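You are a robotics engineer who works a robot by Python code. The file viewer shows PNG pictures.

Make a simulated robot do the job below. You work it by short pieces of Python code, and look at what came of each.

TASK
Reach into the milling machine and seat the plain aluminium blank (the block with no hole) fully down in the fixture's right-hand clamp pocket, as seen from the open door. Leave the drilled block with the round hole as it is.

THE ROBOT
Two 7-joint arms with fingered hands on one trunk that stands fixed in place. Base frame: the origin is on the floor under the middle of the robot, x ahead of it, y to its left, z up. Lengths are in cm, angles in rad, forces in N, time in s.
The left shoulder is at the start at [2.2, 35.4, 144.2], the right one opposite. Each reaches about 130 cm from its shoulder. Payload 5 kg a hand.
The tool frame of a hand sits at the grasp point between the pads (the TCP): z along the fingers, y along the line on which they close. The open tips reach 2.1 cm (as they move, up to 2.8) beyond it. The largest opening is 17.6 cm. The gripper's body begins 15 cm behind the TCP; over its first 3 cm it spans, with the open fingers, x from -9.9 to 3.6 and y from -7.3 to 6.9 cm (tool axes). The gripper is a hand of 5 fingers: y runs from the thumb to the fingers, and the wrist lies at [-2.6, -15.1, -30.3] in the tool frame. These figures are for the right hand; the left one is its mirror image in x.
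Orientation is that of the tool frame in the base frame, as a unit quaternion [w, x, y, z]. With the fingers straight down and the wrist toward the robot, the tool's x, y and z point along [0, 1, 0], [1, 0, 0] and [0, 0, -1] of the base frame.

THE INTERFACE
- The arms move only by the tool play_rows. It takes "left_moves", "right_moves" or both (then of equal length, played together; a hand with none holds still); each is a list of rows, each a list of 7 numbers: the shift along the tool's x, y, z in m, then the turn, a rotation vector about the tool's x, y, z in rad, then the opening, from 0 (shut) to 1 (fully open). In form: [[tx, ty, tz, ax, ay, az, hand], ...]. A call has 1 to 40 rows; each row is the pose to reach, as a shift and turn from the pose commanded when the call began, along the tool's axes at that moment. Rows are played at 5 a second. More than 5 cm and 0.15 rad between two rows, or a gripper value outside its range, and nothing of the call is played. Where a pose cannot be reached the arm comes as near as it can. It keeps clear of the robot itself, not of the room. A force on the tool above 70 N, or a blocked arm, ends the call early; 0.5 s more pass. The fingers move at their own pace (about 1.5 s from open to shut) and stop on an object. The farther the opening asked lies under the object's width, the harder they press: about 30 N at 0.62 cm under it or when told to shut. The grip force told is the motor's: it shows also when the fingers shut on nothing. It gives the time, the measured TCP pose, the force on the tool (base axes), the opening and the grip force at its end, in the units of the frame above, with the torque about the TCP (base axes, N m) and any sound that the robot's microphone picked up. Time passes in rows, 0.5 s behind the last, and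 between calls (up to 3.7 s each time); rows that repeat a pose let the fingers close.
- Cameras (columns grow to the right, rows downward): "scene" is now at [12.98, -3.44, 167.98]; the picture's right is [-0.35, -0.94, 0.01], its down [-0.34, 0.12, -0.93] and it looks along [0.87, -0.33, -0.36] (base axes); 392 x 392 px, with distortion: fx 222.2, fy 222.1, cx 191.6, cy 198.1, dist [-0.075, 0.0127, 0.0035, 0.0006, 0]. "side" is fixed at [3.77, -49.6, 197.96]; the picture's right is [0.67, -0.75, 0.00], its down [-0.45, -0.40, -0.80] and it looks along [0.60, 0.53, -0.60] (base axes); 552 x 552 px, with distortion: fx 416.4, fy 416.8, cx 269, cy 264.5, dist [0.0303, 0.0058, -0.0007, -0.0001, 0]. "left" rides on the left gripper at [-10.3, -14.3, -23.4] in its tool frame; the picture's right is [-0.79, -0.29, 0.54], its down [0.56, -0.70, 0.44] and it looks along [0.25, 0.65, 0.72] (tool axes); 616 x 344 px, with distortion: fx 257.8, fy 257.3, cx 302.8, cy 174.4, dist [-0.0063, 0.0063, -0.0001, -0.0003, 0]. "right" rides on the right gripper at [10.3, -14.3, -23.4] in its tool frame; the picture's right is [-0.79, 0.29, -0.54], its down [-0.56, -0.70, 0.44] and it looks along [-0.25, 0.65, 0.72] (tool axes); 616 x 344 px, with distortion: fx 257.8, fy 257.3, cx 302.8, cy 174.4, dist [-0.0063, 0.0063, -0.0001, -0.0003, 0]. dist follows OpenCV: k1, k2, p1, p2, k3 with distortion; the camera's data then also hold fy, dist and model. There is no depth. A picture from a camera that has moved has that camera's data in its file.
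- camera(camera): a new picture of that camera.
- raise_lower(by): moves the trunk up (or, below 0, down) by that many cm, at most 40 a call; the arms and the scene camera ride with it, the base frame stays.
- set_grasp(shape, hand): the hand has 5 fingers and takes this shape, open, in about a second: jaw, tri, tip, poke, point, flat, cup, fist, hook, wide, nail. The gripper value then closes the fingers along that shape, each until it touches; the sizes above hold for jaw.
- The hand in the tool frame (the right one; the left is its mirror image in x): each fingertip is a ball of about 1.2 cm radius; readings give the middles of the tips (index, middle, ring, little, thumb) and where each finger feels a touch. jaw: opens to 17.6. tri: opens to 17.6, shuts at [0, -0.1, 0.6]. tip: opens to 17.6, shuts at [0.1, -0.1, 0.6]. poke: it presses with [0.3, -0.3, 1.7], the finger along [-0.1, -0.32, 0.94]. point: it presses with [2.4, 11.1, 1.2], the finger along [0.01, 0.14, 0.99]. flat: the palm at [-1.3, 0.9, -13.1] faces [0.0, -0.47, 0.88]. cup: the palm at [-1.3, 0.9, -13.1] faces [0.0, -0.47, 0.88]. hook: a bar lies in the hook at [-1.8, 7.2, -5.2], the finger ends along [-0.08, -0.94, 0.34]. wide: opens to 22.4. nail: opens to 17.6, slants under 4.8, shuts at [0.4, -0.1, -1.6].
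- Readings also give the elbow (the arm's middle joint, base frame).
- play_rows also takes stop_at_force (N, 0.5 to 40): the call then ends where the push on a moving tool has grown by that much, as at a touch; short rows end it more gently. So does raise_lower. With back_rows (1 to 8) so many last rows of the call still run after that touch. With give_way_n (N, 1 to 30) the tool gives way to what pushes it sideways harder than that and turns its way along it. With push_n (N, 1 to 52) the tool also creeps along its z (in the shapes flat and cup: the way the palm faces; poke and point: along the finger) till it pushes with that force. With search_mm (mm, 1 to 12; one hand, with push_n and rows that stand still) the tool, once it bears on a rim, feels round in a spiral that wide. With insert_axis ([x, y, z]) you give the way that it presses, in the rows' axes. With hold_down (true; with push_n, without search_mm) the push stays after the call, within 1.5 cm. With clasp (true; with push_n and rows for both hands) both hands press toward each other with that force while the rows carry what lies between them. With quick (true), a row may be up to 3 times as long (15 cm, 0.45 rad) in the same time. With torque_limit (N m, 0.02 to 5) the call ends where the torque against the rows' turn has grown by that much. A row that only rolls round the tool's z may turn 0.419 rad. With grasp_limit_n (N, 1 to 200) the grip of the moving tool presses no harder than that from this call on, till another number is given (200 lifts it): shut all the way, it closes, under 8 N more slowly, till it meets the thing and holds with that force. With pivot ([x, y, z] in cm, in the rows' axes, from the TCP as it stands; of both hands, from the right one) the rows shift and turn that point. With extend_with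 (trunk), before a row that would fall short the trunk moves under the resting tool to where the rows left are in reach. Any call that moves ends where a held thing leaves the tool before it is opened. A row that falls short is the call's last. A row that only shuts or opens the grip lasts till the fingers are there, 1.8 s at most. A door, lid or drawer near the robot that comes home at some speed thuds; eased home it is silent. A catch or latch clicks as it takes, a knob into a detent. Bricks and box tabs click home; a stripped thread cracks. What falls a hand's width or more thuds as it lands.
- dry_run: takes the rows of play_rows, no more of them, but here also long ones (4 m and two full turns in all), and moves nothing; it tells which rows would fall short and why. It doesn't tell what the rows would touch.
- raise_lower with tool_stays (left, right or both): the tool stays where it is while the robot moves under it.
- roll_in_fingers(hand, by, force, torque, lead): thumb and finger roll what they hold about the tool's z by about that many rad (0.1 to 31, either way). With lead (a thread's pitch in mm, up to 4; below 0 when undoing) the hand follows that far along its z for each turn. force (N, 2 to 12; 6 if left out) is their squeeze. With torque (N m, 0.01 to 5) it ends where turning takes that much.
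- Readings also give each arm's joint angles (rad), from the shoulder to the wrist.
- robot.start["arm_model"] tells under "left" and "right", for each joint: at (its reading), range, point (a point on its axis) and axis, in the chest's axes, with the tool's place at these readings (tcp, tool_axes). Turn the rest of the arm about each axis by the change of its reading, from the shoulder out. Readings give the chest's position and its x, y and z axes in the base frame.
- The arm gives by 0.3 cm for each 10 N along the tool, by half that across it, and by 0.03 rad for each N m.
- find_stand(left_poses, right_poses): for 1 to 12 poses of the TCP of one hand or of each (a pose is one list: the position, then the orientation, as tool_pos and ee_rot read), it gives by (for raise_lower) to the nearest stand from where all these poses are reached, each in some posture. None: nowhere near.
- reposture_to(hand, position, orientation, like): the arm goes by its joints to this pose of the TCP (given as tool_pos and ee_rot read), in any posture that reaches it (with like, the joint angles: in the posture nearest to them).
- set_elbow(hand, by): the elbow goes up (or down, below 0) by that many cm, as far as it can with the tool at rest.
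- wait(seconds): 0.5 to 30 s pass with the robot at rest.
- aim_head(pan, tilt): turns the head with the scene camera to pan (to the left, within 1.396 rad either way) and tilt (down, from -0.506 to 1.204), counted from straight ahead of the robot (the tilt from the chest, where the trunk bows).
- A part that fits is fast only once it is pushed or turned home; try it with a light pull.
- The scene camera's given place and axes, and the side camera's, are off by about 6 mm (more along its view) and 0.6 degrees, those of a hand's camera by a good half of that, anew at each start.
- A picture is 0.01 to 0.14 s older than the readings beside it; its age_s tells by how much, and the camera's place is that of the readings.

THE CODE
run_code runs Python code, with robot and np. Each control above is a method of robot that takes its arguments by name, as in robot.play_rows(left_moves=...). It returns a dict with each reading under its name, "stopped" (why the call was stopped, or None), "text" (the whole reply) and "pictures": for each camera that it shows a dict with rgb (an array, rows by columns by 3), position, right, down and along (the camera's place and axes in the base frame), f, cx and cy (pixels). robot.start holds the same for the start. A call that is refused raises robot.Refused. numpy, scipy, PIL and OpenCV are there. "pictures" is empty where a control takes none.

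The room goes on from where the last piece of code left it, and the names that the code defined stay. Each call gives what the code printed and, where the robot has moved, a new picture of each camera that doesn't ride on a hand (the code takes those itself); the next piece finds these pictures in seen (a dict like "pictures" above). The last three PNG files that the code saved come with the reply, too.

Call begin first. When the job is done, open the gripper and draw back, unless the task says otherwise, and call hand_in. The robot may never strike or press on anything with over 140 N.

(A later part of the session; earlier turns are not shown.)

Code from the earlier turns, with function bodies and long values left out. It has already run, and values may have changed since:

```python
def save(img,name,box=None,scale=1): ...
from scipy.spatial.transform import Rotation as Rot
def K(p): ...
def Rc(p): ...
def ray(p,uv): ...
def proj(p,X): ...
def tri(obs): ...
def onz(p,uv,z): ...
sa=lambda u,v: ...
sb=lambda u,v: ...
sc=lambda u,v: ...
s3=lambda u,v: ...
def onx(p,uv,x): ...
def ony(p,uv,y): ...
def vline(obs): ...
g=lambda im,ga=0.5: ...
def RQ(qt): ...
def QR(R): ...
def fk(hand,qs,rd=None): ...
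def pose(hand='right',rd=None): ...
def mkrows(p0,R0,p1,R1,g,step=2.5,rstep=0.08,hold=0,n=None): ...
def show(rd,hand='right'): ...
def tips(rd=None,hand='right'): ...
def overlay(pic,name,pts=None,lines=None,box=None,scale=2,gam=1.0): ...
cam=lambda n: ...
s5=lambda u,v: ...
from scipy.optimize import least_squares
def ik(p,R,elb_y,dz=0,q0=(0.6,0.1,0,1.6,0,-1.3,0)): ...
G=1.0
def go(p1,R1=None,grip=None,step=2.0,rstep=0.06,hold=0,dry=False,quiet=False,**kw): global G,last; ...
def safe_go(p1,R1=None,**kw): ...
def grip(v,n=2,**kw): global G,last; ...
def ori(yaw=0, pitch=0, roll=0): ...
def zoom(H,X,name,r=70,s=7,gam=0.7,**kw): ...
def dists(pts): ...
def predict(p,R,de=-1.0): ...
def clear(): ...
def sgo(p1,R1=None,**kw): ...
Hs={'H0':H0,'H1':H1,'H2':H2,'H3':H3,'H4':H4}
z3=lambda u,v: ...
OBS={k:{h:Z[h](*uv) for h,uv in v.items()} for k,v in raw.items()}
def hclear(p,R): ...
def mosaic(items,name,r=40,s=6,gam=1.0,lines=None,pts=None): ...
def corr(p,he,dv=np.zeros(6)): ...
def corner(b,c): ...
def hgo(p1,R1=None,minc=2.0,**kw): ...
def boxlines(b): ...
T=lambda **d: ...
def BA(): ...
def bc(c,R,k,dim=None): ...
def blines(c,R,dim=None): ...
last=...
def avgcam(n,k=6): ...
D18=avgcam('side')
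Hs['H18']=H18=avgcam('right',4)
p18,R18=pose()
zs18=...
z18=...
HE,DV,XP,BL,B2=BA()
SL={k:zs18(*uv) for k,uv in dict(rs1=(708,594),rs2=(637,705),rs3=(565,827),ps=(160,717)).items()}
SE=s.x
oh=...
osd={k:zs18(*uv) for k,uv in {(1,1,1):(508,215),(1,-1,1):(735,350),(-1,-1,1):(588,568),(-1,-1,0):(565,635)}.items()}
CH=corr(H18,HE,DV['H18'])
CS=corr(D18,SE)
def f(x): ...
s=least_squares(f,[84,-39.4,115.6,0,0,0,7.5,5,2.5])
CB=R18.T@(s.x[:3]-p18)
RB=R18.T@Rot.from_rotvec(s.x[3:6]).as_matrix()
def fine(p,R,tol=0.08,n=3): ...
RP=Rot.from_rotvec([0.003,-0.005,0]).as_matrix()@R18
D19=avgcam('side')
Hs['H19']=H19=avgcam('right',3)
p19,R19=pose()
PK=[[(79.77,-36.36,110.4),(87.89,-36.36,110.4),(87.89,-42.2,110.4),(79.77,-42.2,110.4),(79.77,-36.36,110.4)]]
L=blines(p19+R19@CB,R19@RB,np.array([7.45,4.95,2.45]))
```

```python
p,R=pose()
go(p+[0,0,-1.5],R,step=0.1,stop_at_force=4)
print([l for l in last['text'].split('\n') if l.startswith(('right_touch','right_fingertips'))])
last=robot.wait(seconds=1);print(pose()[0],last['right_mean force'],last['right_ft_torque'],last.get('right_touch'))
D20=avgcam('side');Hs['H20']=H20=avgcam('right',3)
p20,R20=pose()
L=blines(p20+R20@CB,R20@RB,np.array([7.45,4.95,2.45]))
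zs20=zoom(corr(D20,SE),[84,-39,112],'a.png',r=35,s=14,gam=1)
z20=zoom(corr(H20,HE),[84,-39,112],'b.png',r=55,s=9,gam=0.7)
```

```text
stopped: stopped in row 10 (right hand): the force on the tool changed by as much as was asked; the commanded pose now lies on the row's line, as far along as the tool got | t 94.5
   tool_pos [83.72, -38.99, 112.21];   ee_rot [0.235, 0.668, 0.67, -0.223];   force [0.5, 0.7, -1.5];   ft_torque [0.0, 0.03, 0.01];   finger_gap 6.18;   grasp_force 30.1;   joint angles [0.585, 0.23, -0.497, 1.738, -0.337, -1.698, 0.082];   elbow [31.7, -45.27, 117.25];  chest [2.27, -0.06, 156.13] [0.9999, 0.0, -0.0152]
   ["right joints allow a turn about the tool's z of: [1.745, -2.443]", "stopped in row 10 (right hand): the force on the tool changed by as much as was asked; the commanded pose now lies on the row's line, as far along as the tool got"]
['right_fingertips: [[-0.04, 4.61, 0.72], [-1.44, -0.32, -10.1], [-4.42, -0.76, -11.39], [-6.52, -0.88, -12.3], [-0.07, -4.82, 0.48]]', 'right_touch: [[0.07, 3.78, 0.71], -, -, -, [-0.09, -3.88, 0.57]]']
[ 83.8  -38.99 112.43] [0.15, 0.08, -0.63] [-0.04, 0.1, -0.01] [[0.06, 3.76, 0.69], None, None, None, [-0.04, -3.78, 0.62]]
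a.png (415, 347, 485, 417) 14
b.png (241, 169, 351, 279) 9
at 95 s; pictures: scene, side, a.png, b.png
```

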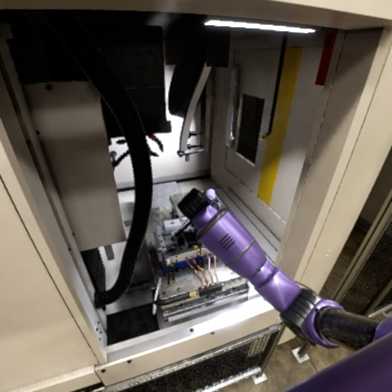

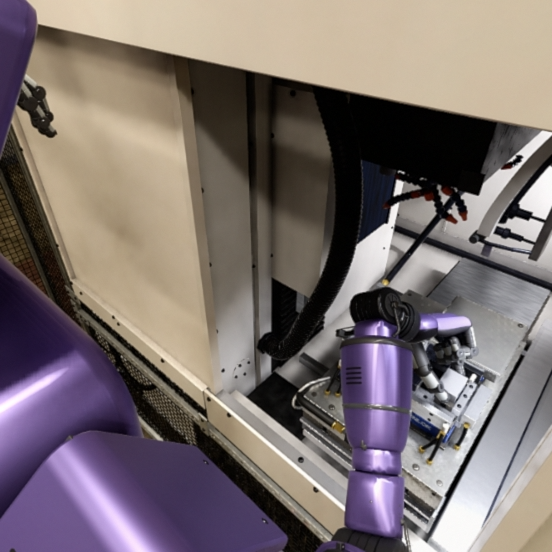

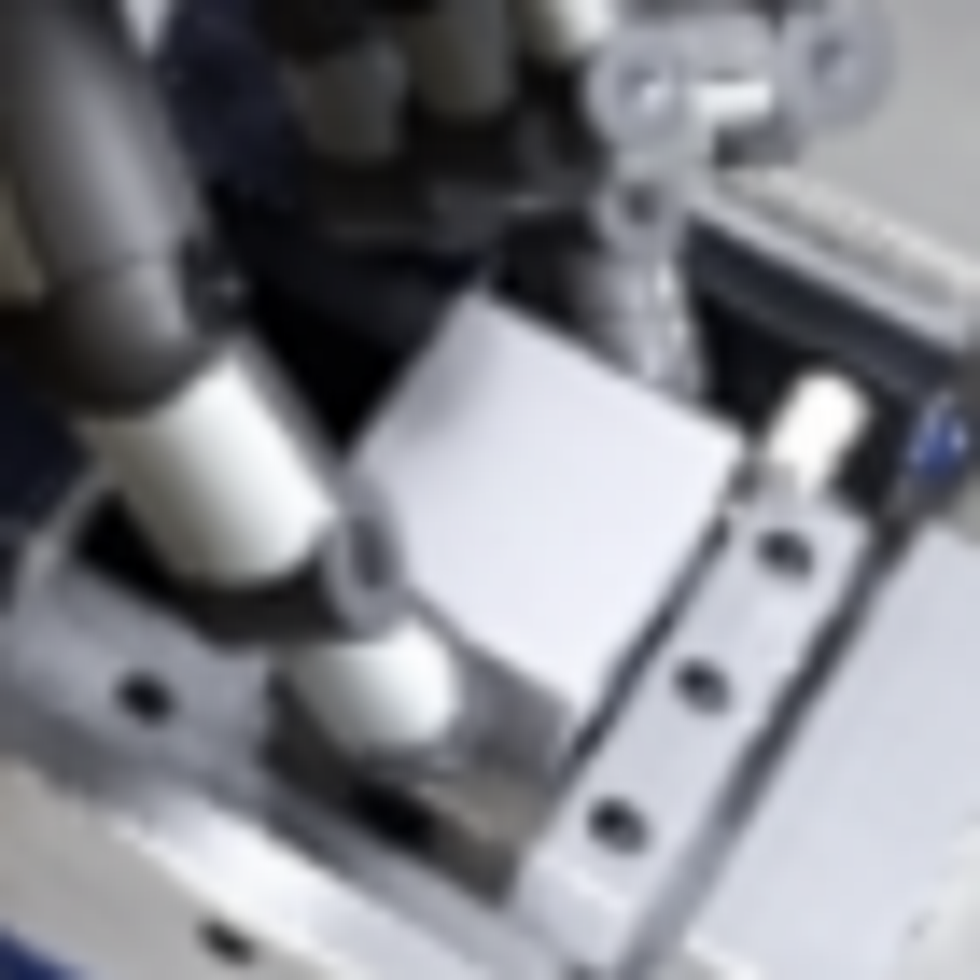

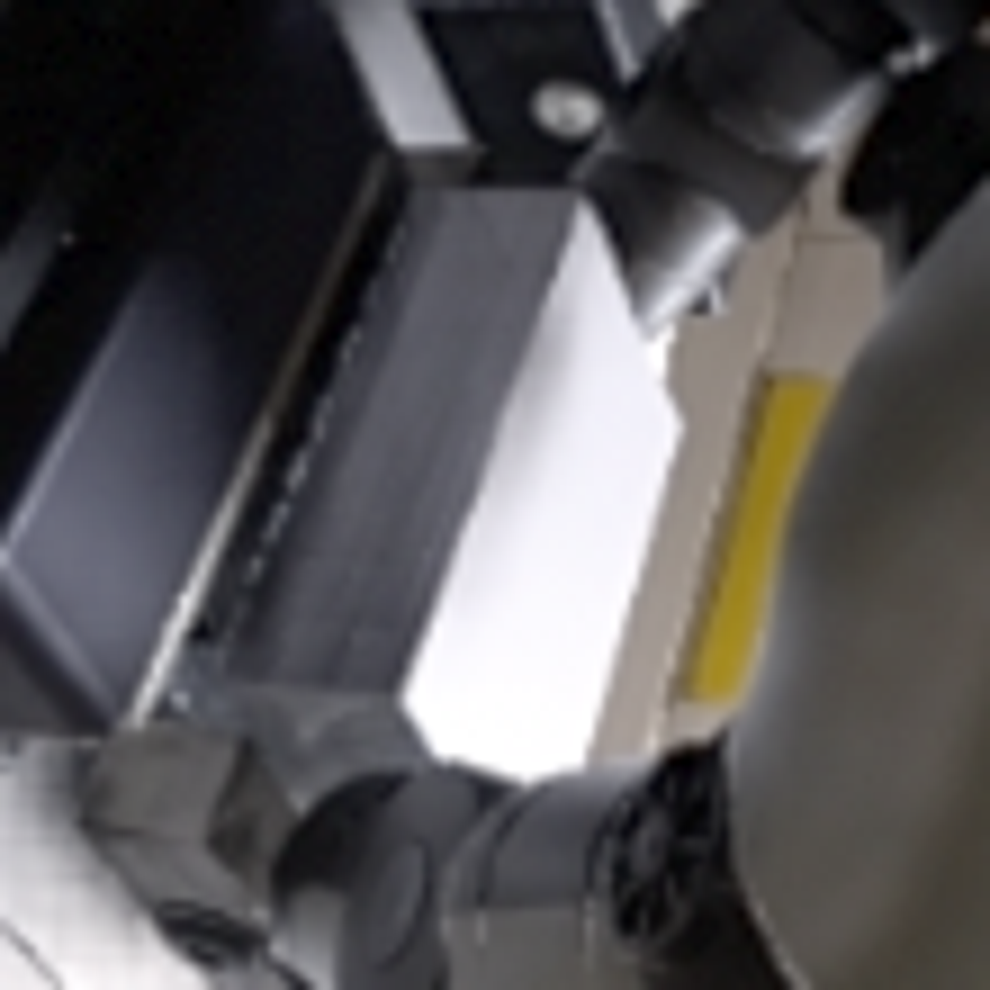

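```python
p,R=pose();piv=tips()[4]
Q=Rot.from_euler('y',2.0,degrees=True).as_matrix()
go(piv+Q@(p-piv),Q@R,step=0.1,rstep=0.005,stop_at_force=5)
last=robot.wait(seconds=1);print(pose()[0],last['right_mean force'],last['right_ft_torque'],last.get('right_touch'),tips()[[0,4]].round(2))
Hs['H21']=H21=avgcam('right',3)
z21=zoom(corr(H21,HE),[84,-39,112],'b.png',r=55,s=9,gam=0.7)
```

```text
stopped: None | t 97.1
   tool_pos [83.84, -38.96, 112.38];   ee_rot [0.227, 0.665, 0.673, -0.232];   force [0.0, -1.7, 2.3];   ft_torque [-0.08, -0.19, -0.05];   finger_gap 6.1;   grasp_force 30.2;   joint angles [0.6, 0.223, -0.497, 1.717, -0.328, -1.714, 0.066];   elbow [32.44, -44.91, 117.76];  chest [2.21, 0.07, 156.22] [0.9999, 0.0, -0.0149]
   ["right joints allow a turn about the tool's z of: [1.745, -2.269]"]
[ 83.85 -38.94 112.38] [-0.91, -0.34, 2.52] [-0.06, -0.15, -0.02] [[0.01, 3.86, 0.89], None, None, None, [-0.02, -3.71, 0.62]] [[ 88.5  -39.44 111.78]
 [ 79.08 -39.33 112.  ]]
b.png (243, 171, 353, 281) 9
at 98 s; pictures: scene, side, b.png
```

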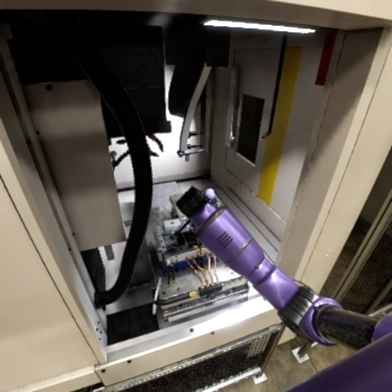

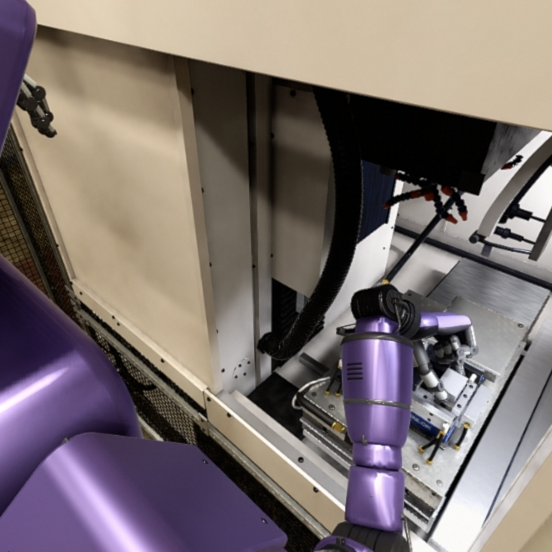

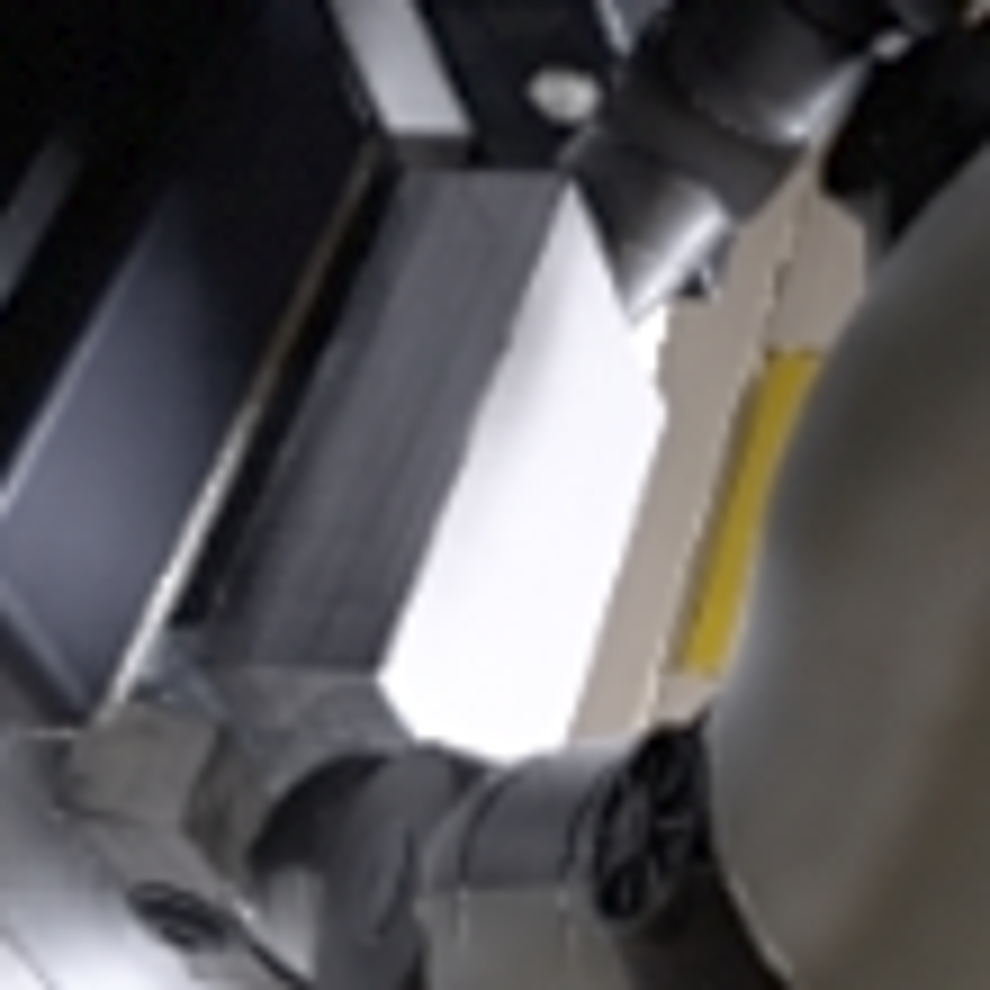

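```python
p,R=pose()
Rl=Rot.from_euler('y',-1.0,degrees=True).as_matrix()@R
go(np.array([83.83,-39.0,112.7]),Rl,step=0.2,hold=1,quiet=True);print(pose()[0],last['right_force'])
go(np.array([83.8,-39.15,112.65]),Rl,step=0.2,hold=2,quiet=True);print(pose()[0],last['right_force'])
p,R=pose()
go(p+[0,0,-0.6],R,step=0.06,stop_at_force=2.5,quiet=True)
last=robot.wait(seconds=1);print(pose()[0],last['right_mean force'],last['right_ft_torque'],last.get('right_touch'),tips()[[0,4]].round(2))
Hs['H22']=H22=avgcam('right',3);D22=avgcam('side')
zoom(corr(H22,HE),[84,-39,112],'b.png',r=55,s=9,gam=0.7)
zoom(corr(D22,SE),[84,-39,112],'a.png',r=35,s=14,gam=1)
```

```text
[ 83.92 -39.18 112.44] [0.1, 1.1, -1.8]
[ 83.58 -38.91 112.65] [0.6, 0.9, -2.3]
stopped: stopped in row 8 (right hand): the force on the tool changed by as much as was asked; the commanded pose now lies on the row's line, as far along as the tool got | t 101.9
   tool_pos [83.54, -39.15, 112.41];   ee_rot [0.231, 0.666, 0.672, -0.228];   force [3.6, 0.8, -2.1];   ft_torque [0.01, -0.05, -0.03];   finger_gap 6.21;   grasp_force 30.2;   joint angles [0.592, 0.227, -0.497, 1.731, -0.335, -1.71, 0.072];   elbow [31.99, -45.01, 117.2];  chest [2.27, 0.04, 156.21] [0.9999, 0.0, -0.0155]
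   ["right joints allow a turn about the tool's z of: [1.745, -2.443]", "stopped in row 8 (right hand): the force on the tool changed by as much as was asked; the commanded pose now lies on the row's line, as far along as the tool got"]
[ 83.54 -39.14 112.41] [2.72, 0.36, -1.99] [0.01, -0.06, -0.02] [[-0.06, 3.81, 0.65], None, None, None, [0.01, -3.8, 0.57]] [[ 88.11 -39.57 111.84]
 [ 78.77 -39.53 111.98]]
b.png (242, 169, 352, 279) 9
a.png (415, 347, 485, 417) 14
at 103 s; pictures: scene, side, b.png, a.png
```

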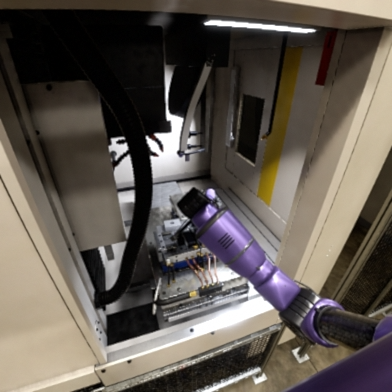

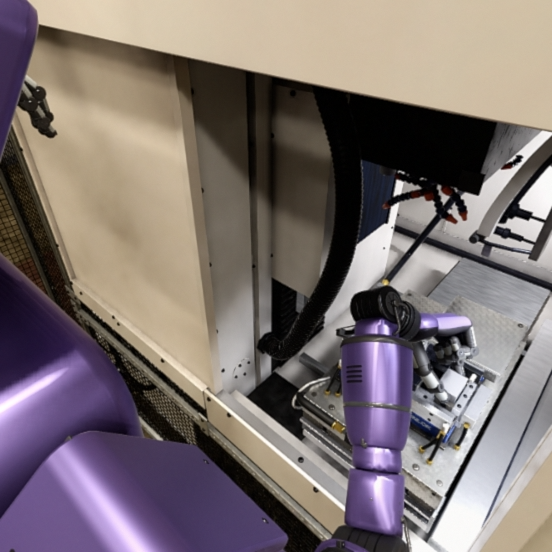

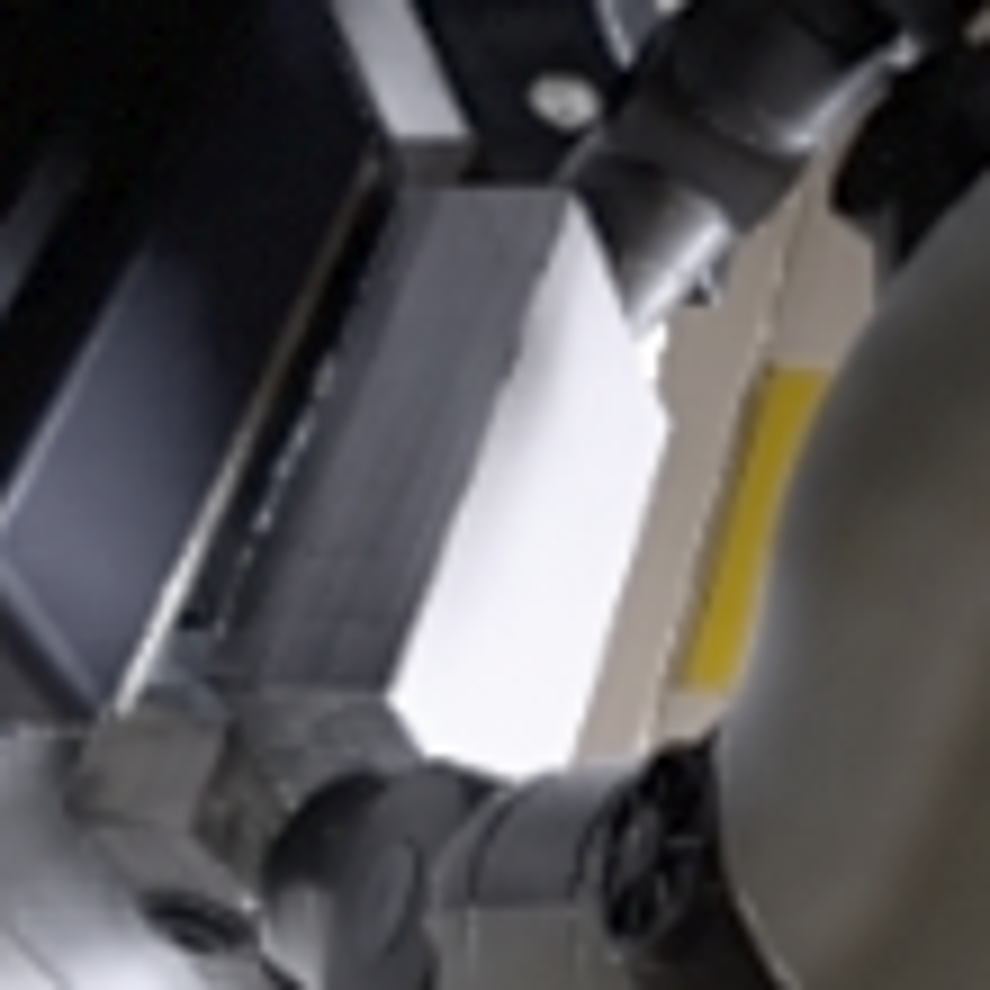

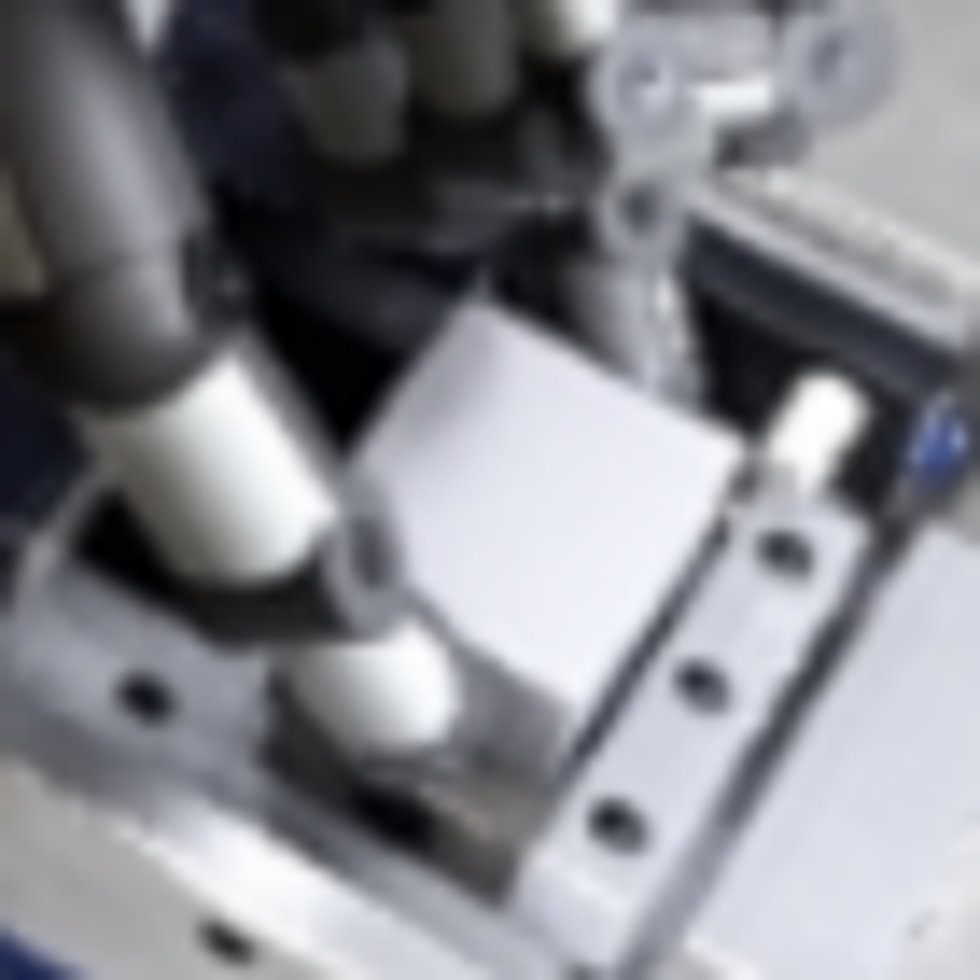

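```python
def rel(d,n=1,hold=2,**kw):
    global last
    R=pose()[1];v=R.T@np.array(d,float)/100
    rows=[[*(v*i/n).tolist(),0,0,0,G] for i in range(1,n+1)];rows+=[rows[-1]]*hold
    last=robot.play_rows(right_moves=rows,**kw);return last
def st(): print(last['stopped'],pose()[0],'F',last.get('right_mean force',last['right_force']),'T',last['right_ft_torque'],'gap',last['right_finger_gap'],'grip',last['right_grasp_force'],last.get('right_touch'),[l for l in last['text'].split('\n') if 'sound' in l or 'heard' in l])
rel([0.22,0,0],n=2,hold=3);st()
for f_ in (8,3,1.5,1):
    grip(G,5,grasp_limit_n=f_);st()
Hs['H23']=H23=avgcam('right',3)
zoom(corr(H23,HE),[84,-39,112],'b.png',r=55,s=9,gam=0.7)
```

```text
None [ 83.78 -39.06 112.42] F [0.32, -0.11, -2.32] T [0.02, 0.0, 0.04] gap 6.21 grip 29.9 [[0.04, 3.71, 0.66], None, None, None, [0.01, -3.78, 0.61]] []
None [ 83.79 -39.07 112.42] F [0.04, 0.21, -2.3] T [-0.01, 0.0, 0.05] gap 6.56 grip 8.1 [[-0.02, 3.7, 0.75], None, None, None, [0.02, -3.8, 0.57]] []
None [ 83.79 -39.07 112.42] F [0.02, -0.02, -2.15] T [0.03, 0.04, 0.0] gap 6.76 grip 3.0 [[0.0, 3.64, 0.7], None, None, None, [0.13, -3.75, 0.66]] []
None [ 83.78 -39.07 112.46] F [0.27, 0.03, -1.81] T [0.02, -0.04, 0.0] gap 6.64 grip 1.5 [[0.01, 3.78, 0.72], None, None, None, [0.12, -3.83, 0.76]] []
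None [ 83.78 -39.07 112.45] F [-0.23, -0.19, -1.47] T [-0.04, -0.07, -0.01] gap 6.84 grip 1.0 [[0.03, 3.84, 0.69], None, None, None, [0.01, -3.78, 0.56]] []
b.png (242, 170, 352, 280) 9
at 109 s; pictures: scene, side, b.png
```

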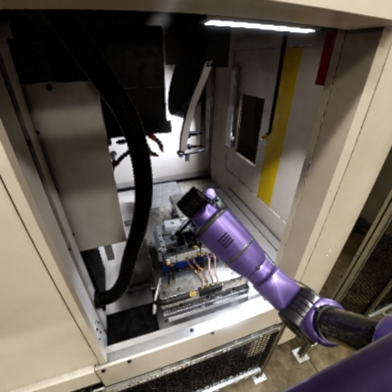

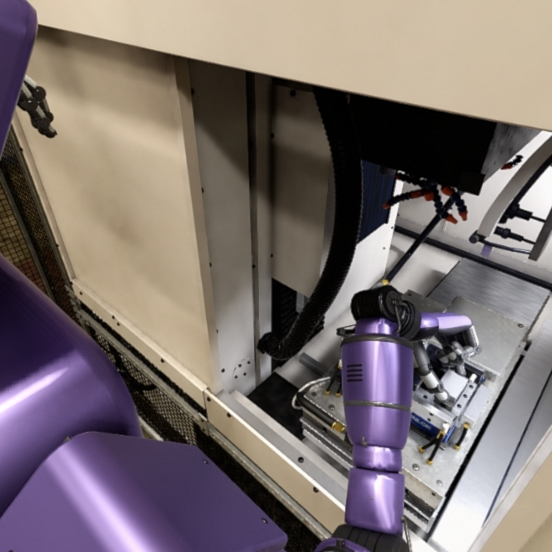

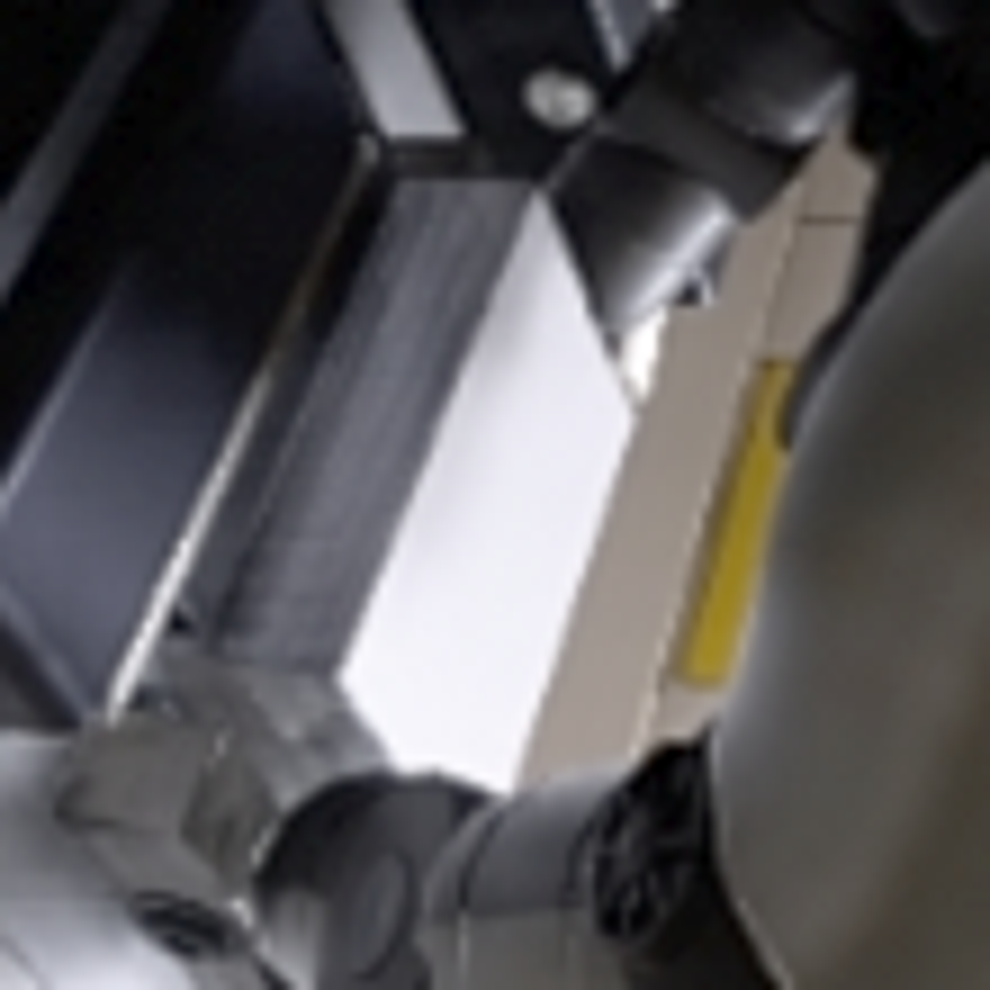

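```python
grip(0.465,4);st()
rel([0,0,3.5],n=7,hold=2);st()
Hs['H24']=H24=avgcam('right',3);D24=avgcam('side')
SEAT=blines(np.array([83.83,-39.28,109.7+1.23]),np.eye(3),np.array([7.45,4.95,2.46]))
z24=zoom(corr(H24,HE),[84,-39,111],'b.png',r=55,s=9,gam=0.7)
zs24=zoom(corr(D24,SE),[84,-39,112],'a.png',r=35,s=14,gam=1)
zoom(corr(H24,HE),[84,-39,111],'c.png',r=55,s=9,gam=0.7,lines=SEAT)
```

```text
None [ 83.82 -39.18 112.4 ] F [0.06, -0.04, -0.33] T [0.04, 0.01, 0.01] gap 8.18 grip 0.0 None []
None [ 83.79 -39.04 115.8 ] F [-0.37, -0.15, 0.4] T [0.04, -0.02, 0.0] gap 8.18 grip 0.0 None []
b.png (208, 167, 318, 277) 9
a.png (415, 347, 485, 417) 14
c.png (208, 167, 318, 277) 9
at 113 s; pictures: scene, side, b.png, a.png, c.png
```

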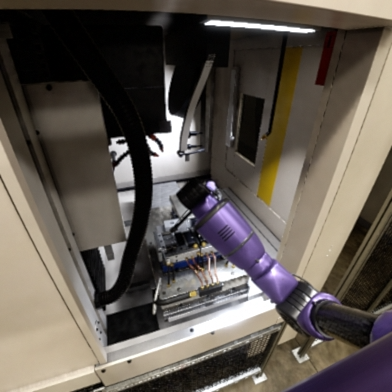

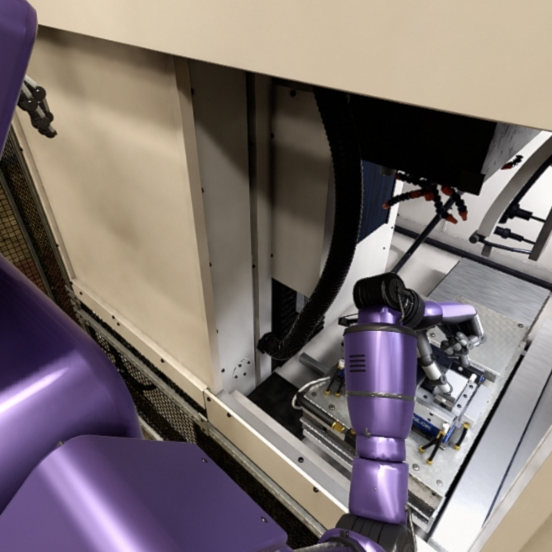

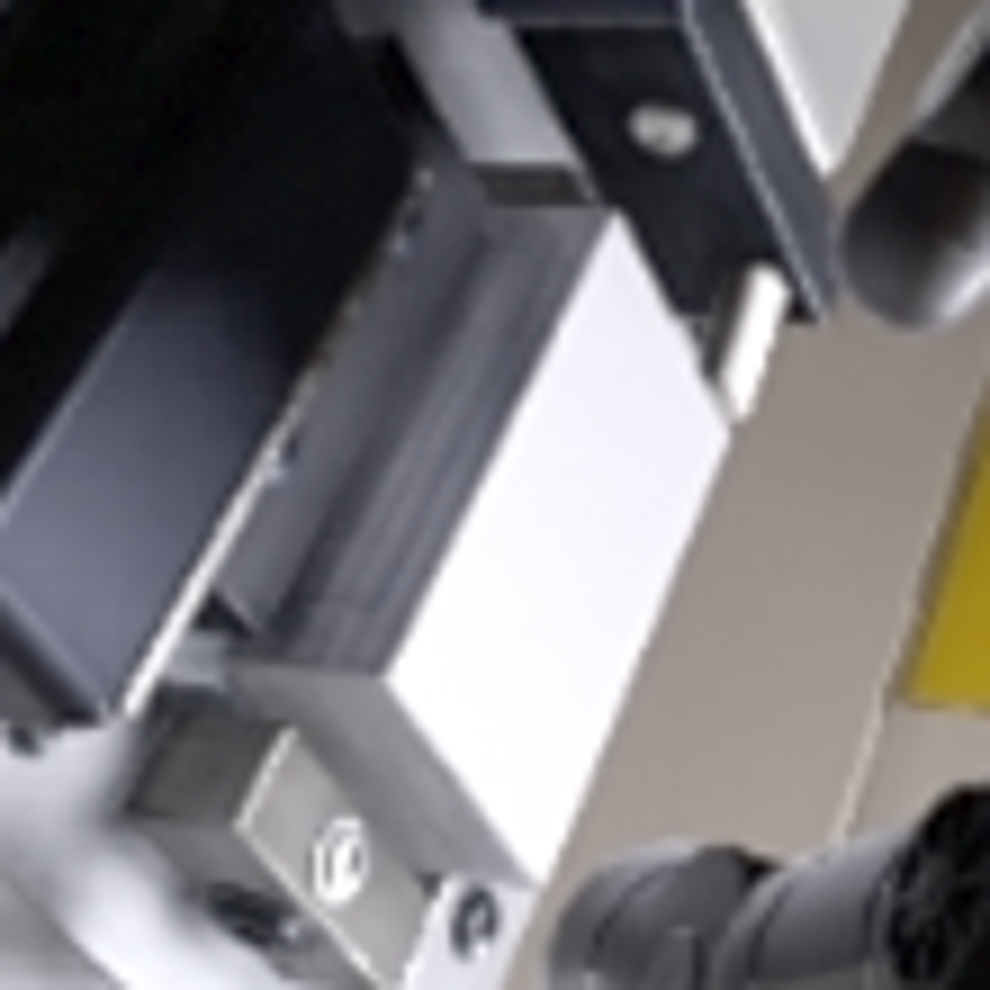

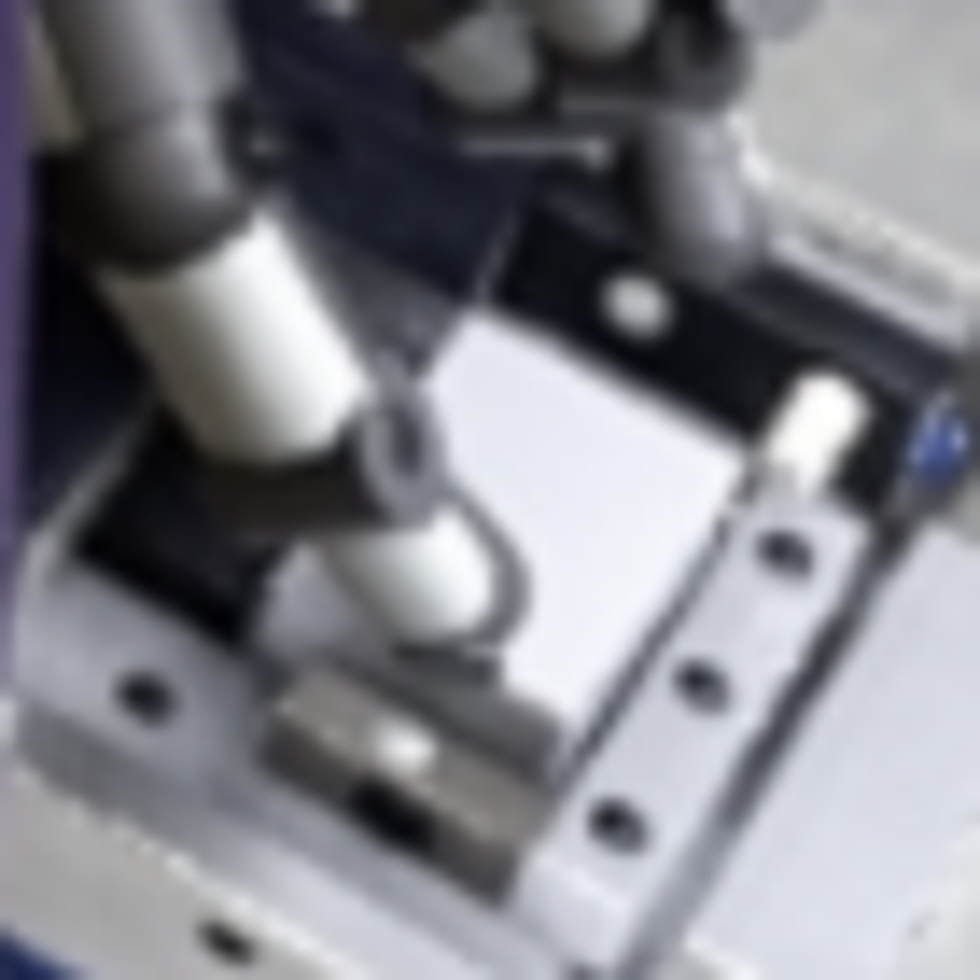

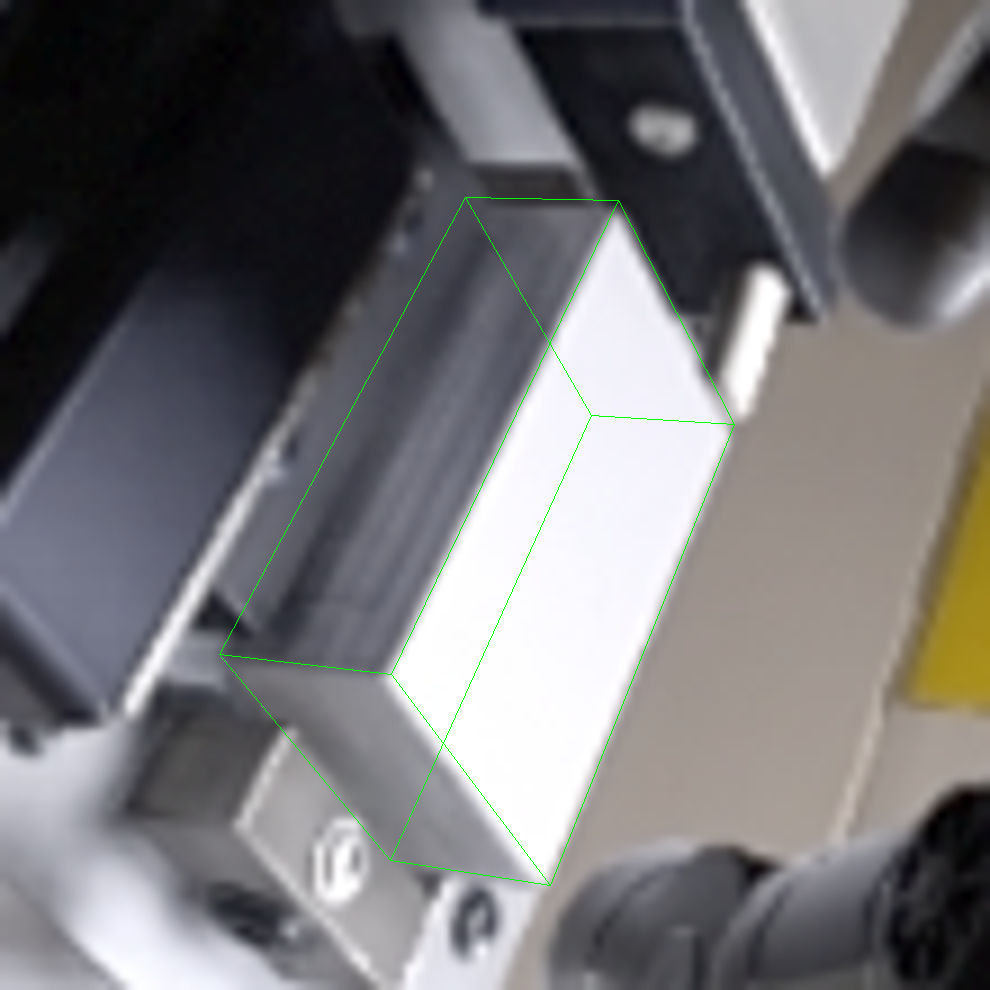

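```python
grip(0.15,5,grasp_limit_n=15);st();print(tips()[[0,4]].round(2))
rel([0,0.05,-2.6],n=26,hold=0,stop_at_force=10);st();print(tips()[[0,4]].round(2),last['right_force'])
last=robot.wait(seconds=1);st()
rel([0,0,4],n=6,hold=1);st()
Hs['H25']=H25=avgcam('right',3)
z25=zoom(corr(H25,HE),[84,-39,111],'b.png',r=55,s=9,gam=0.7,lines=SEAT)
hgo((81,-40,120),ori(0,10,15),quiet=True)
Hs['H26']=H26=avgcam('right',3)
z26=zoom(corr(H26,HE),[84,-39,111],'a.png',r=55,s=9,gam=0.8)
```

```text
None [ 83.79 -39.05 115.79] F [0.13, 0.07, -0.23] T [-0.01, 0.0, -0.01] gap 2.48 grip 0.0 None []
[[ 86.23 -39.4  115.11]
 [ 81.13 -39.37 115.41]]
stopped in row 25 (right hand): the force on the tool changed by as much as was asked; the commanded pose now lies on the row's line, as far along as the tool got [ 83.83 -39.06 114.06] F [0.4, 0.4, 1.8] T [-0.04, -0.02, 0.01] gap 3.01 grip 0.0 [[0.64, 2.89, 2.15], None, None, None, [0.62, -3.2, 2.08]] []
[[ 86.45 -39.44 113.48]
 [ 81.17 -39.37 113.68]] [0.4, 0.4, 1.8]
None [ 83.79 -38.96 114.05] F [-0.13, 0.19, 2.72] T [0.0, -0.02, 0.02] gap 2.15 grip 1.9 [[0.69, 1.96, 2.1], None, None, None, None] []
None [ 83.87 -39.06 118.06] F [0.1, -0.3, 0.2] T [0.02, -0.03, 0.0] gap 2.77 grip 0.0 None []
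b.png (193, 167, 303, 277) 9
hand clearance 13.1
    {'jamb': 14.8, 'sill': 28.7, 'mag': 38.1, 'head': 44.6, 'hose': 25.7} elbow [ 28. -47. 115.] wrist [ 59. -36. 148.]
a.png (195, 170, 305, 280) 9
at 125 s; pictures: scene, side, b.png, a.png
```

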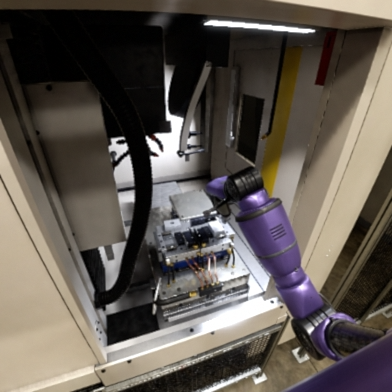

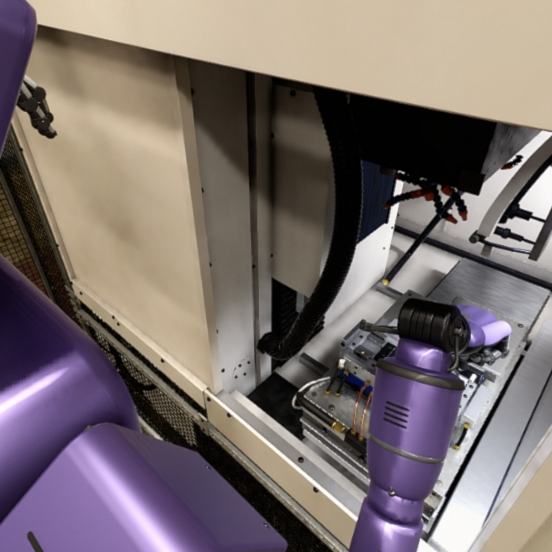

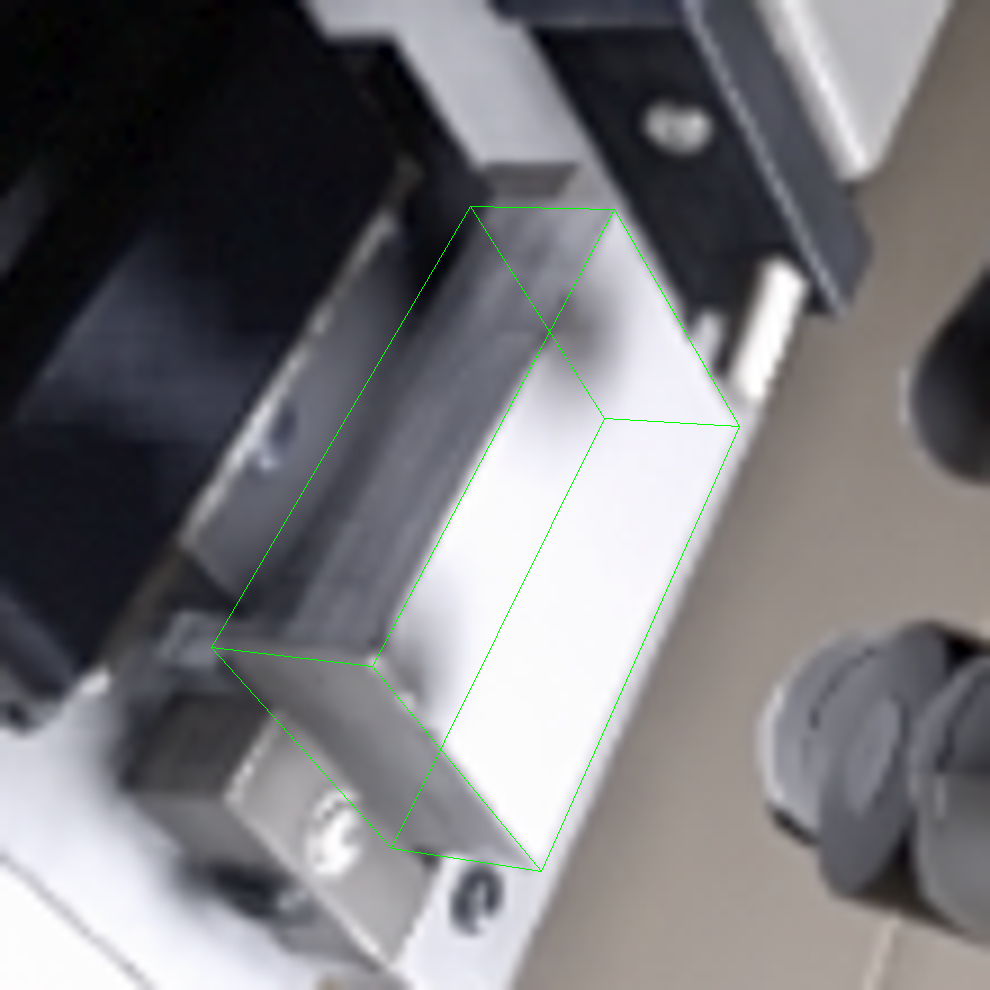

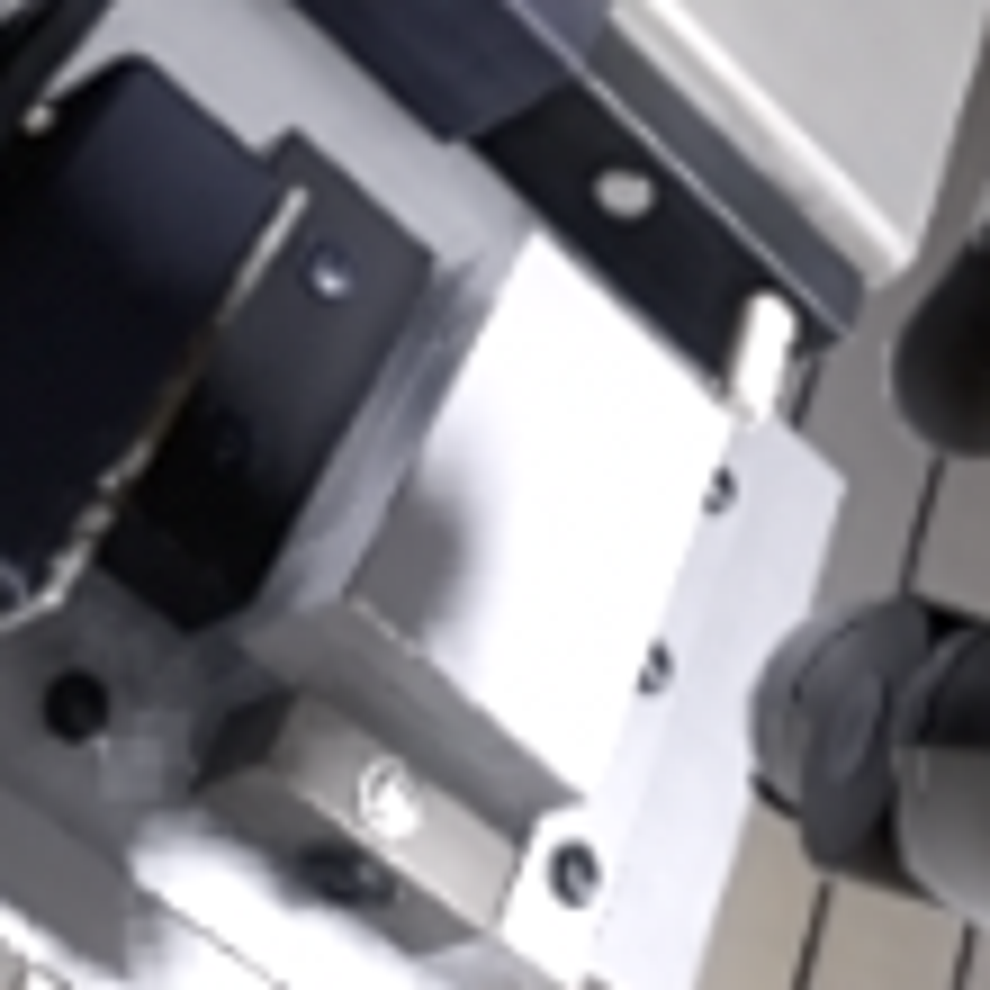

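```python
C24,C26=corr(H24,HE),corr(H26,HE)
for k,a,b in [('far-left',(613,207),(535,230)),('near-left',(387,680),(350,598)),('near-right',(538,888),(585,800)),('far-right',(731,432),(730,415)),('rs3',(474,920),(575,873))]:
    print(k,tri([(C24,z24(*a)),(C26,z26(*b))]))
hgo((72,-35,124),ori(0,12,5),quiet=True)
hgo((65.5,-33,125),ori(0,17,0),quiet=True)
Hs['H27']=H27=avgcam('right',3)
overlay(corr(H27,HE),'c.png',pts=np.array([XP['hole']]),box=(130,100,340,290),scale=5)
D27=avgcam('side')
```

```text
far-left (array([ 87.61, -36.93, 112.08]), [[0.5, -0.4], [-0.3, 0.5]])
near-left (array([ 80.08, -36.79, 112.19]), [[0.6, -0.5], [-0.4, 0.5]])
near-right (array([ 79.98, -41.52, 112.18]), [[0.4, -0.3], [-0.3, 0.3]])
far-right (array([ 87.29, -41.49, 112.37]), [[0.5, -0.4], [-0.3, 0.5]])
rs3 (array([ 80.01, -42.88, 110.59]), [[0.4, -0.3], [-0.3, 0.4]])
hand clearance 18.2
    {'jamb': 18.2, 'sill': 29.8, 'mag': 47.9, 'head': 53.7, 'hose': 28.8} elbow [ 25. -47. 113.] wrist [ 49. -35. 151.]
hand clearance 26.2
    {'jamb': 20.6, 'sill': 32.8, 'mag': 56.1, 'head': 61.9, 'hose': 34.6} elbow [ 19. -46. 110.] wrist [ 40. -36. 150.]
at 130 s; pictures: scene, side, c.png
```

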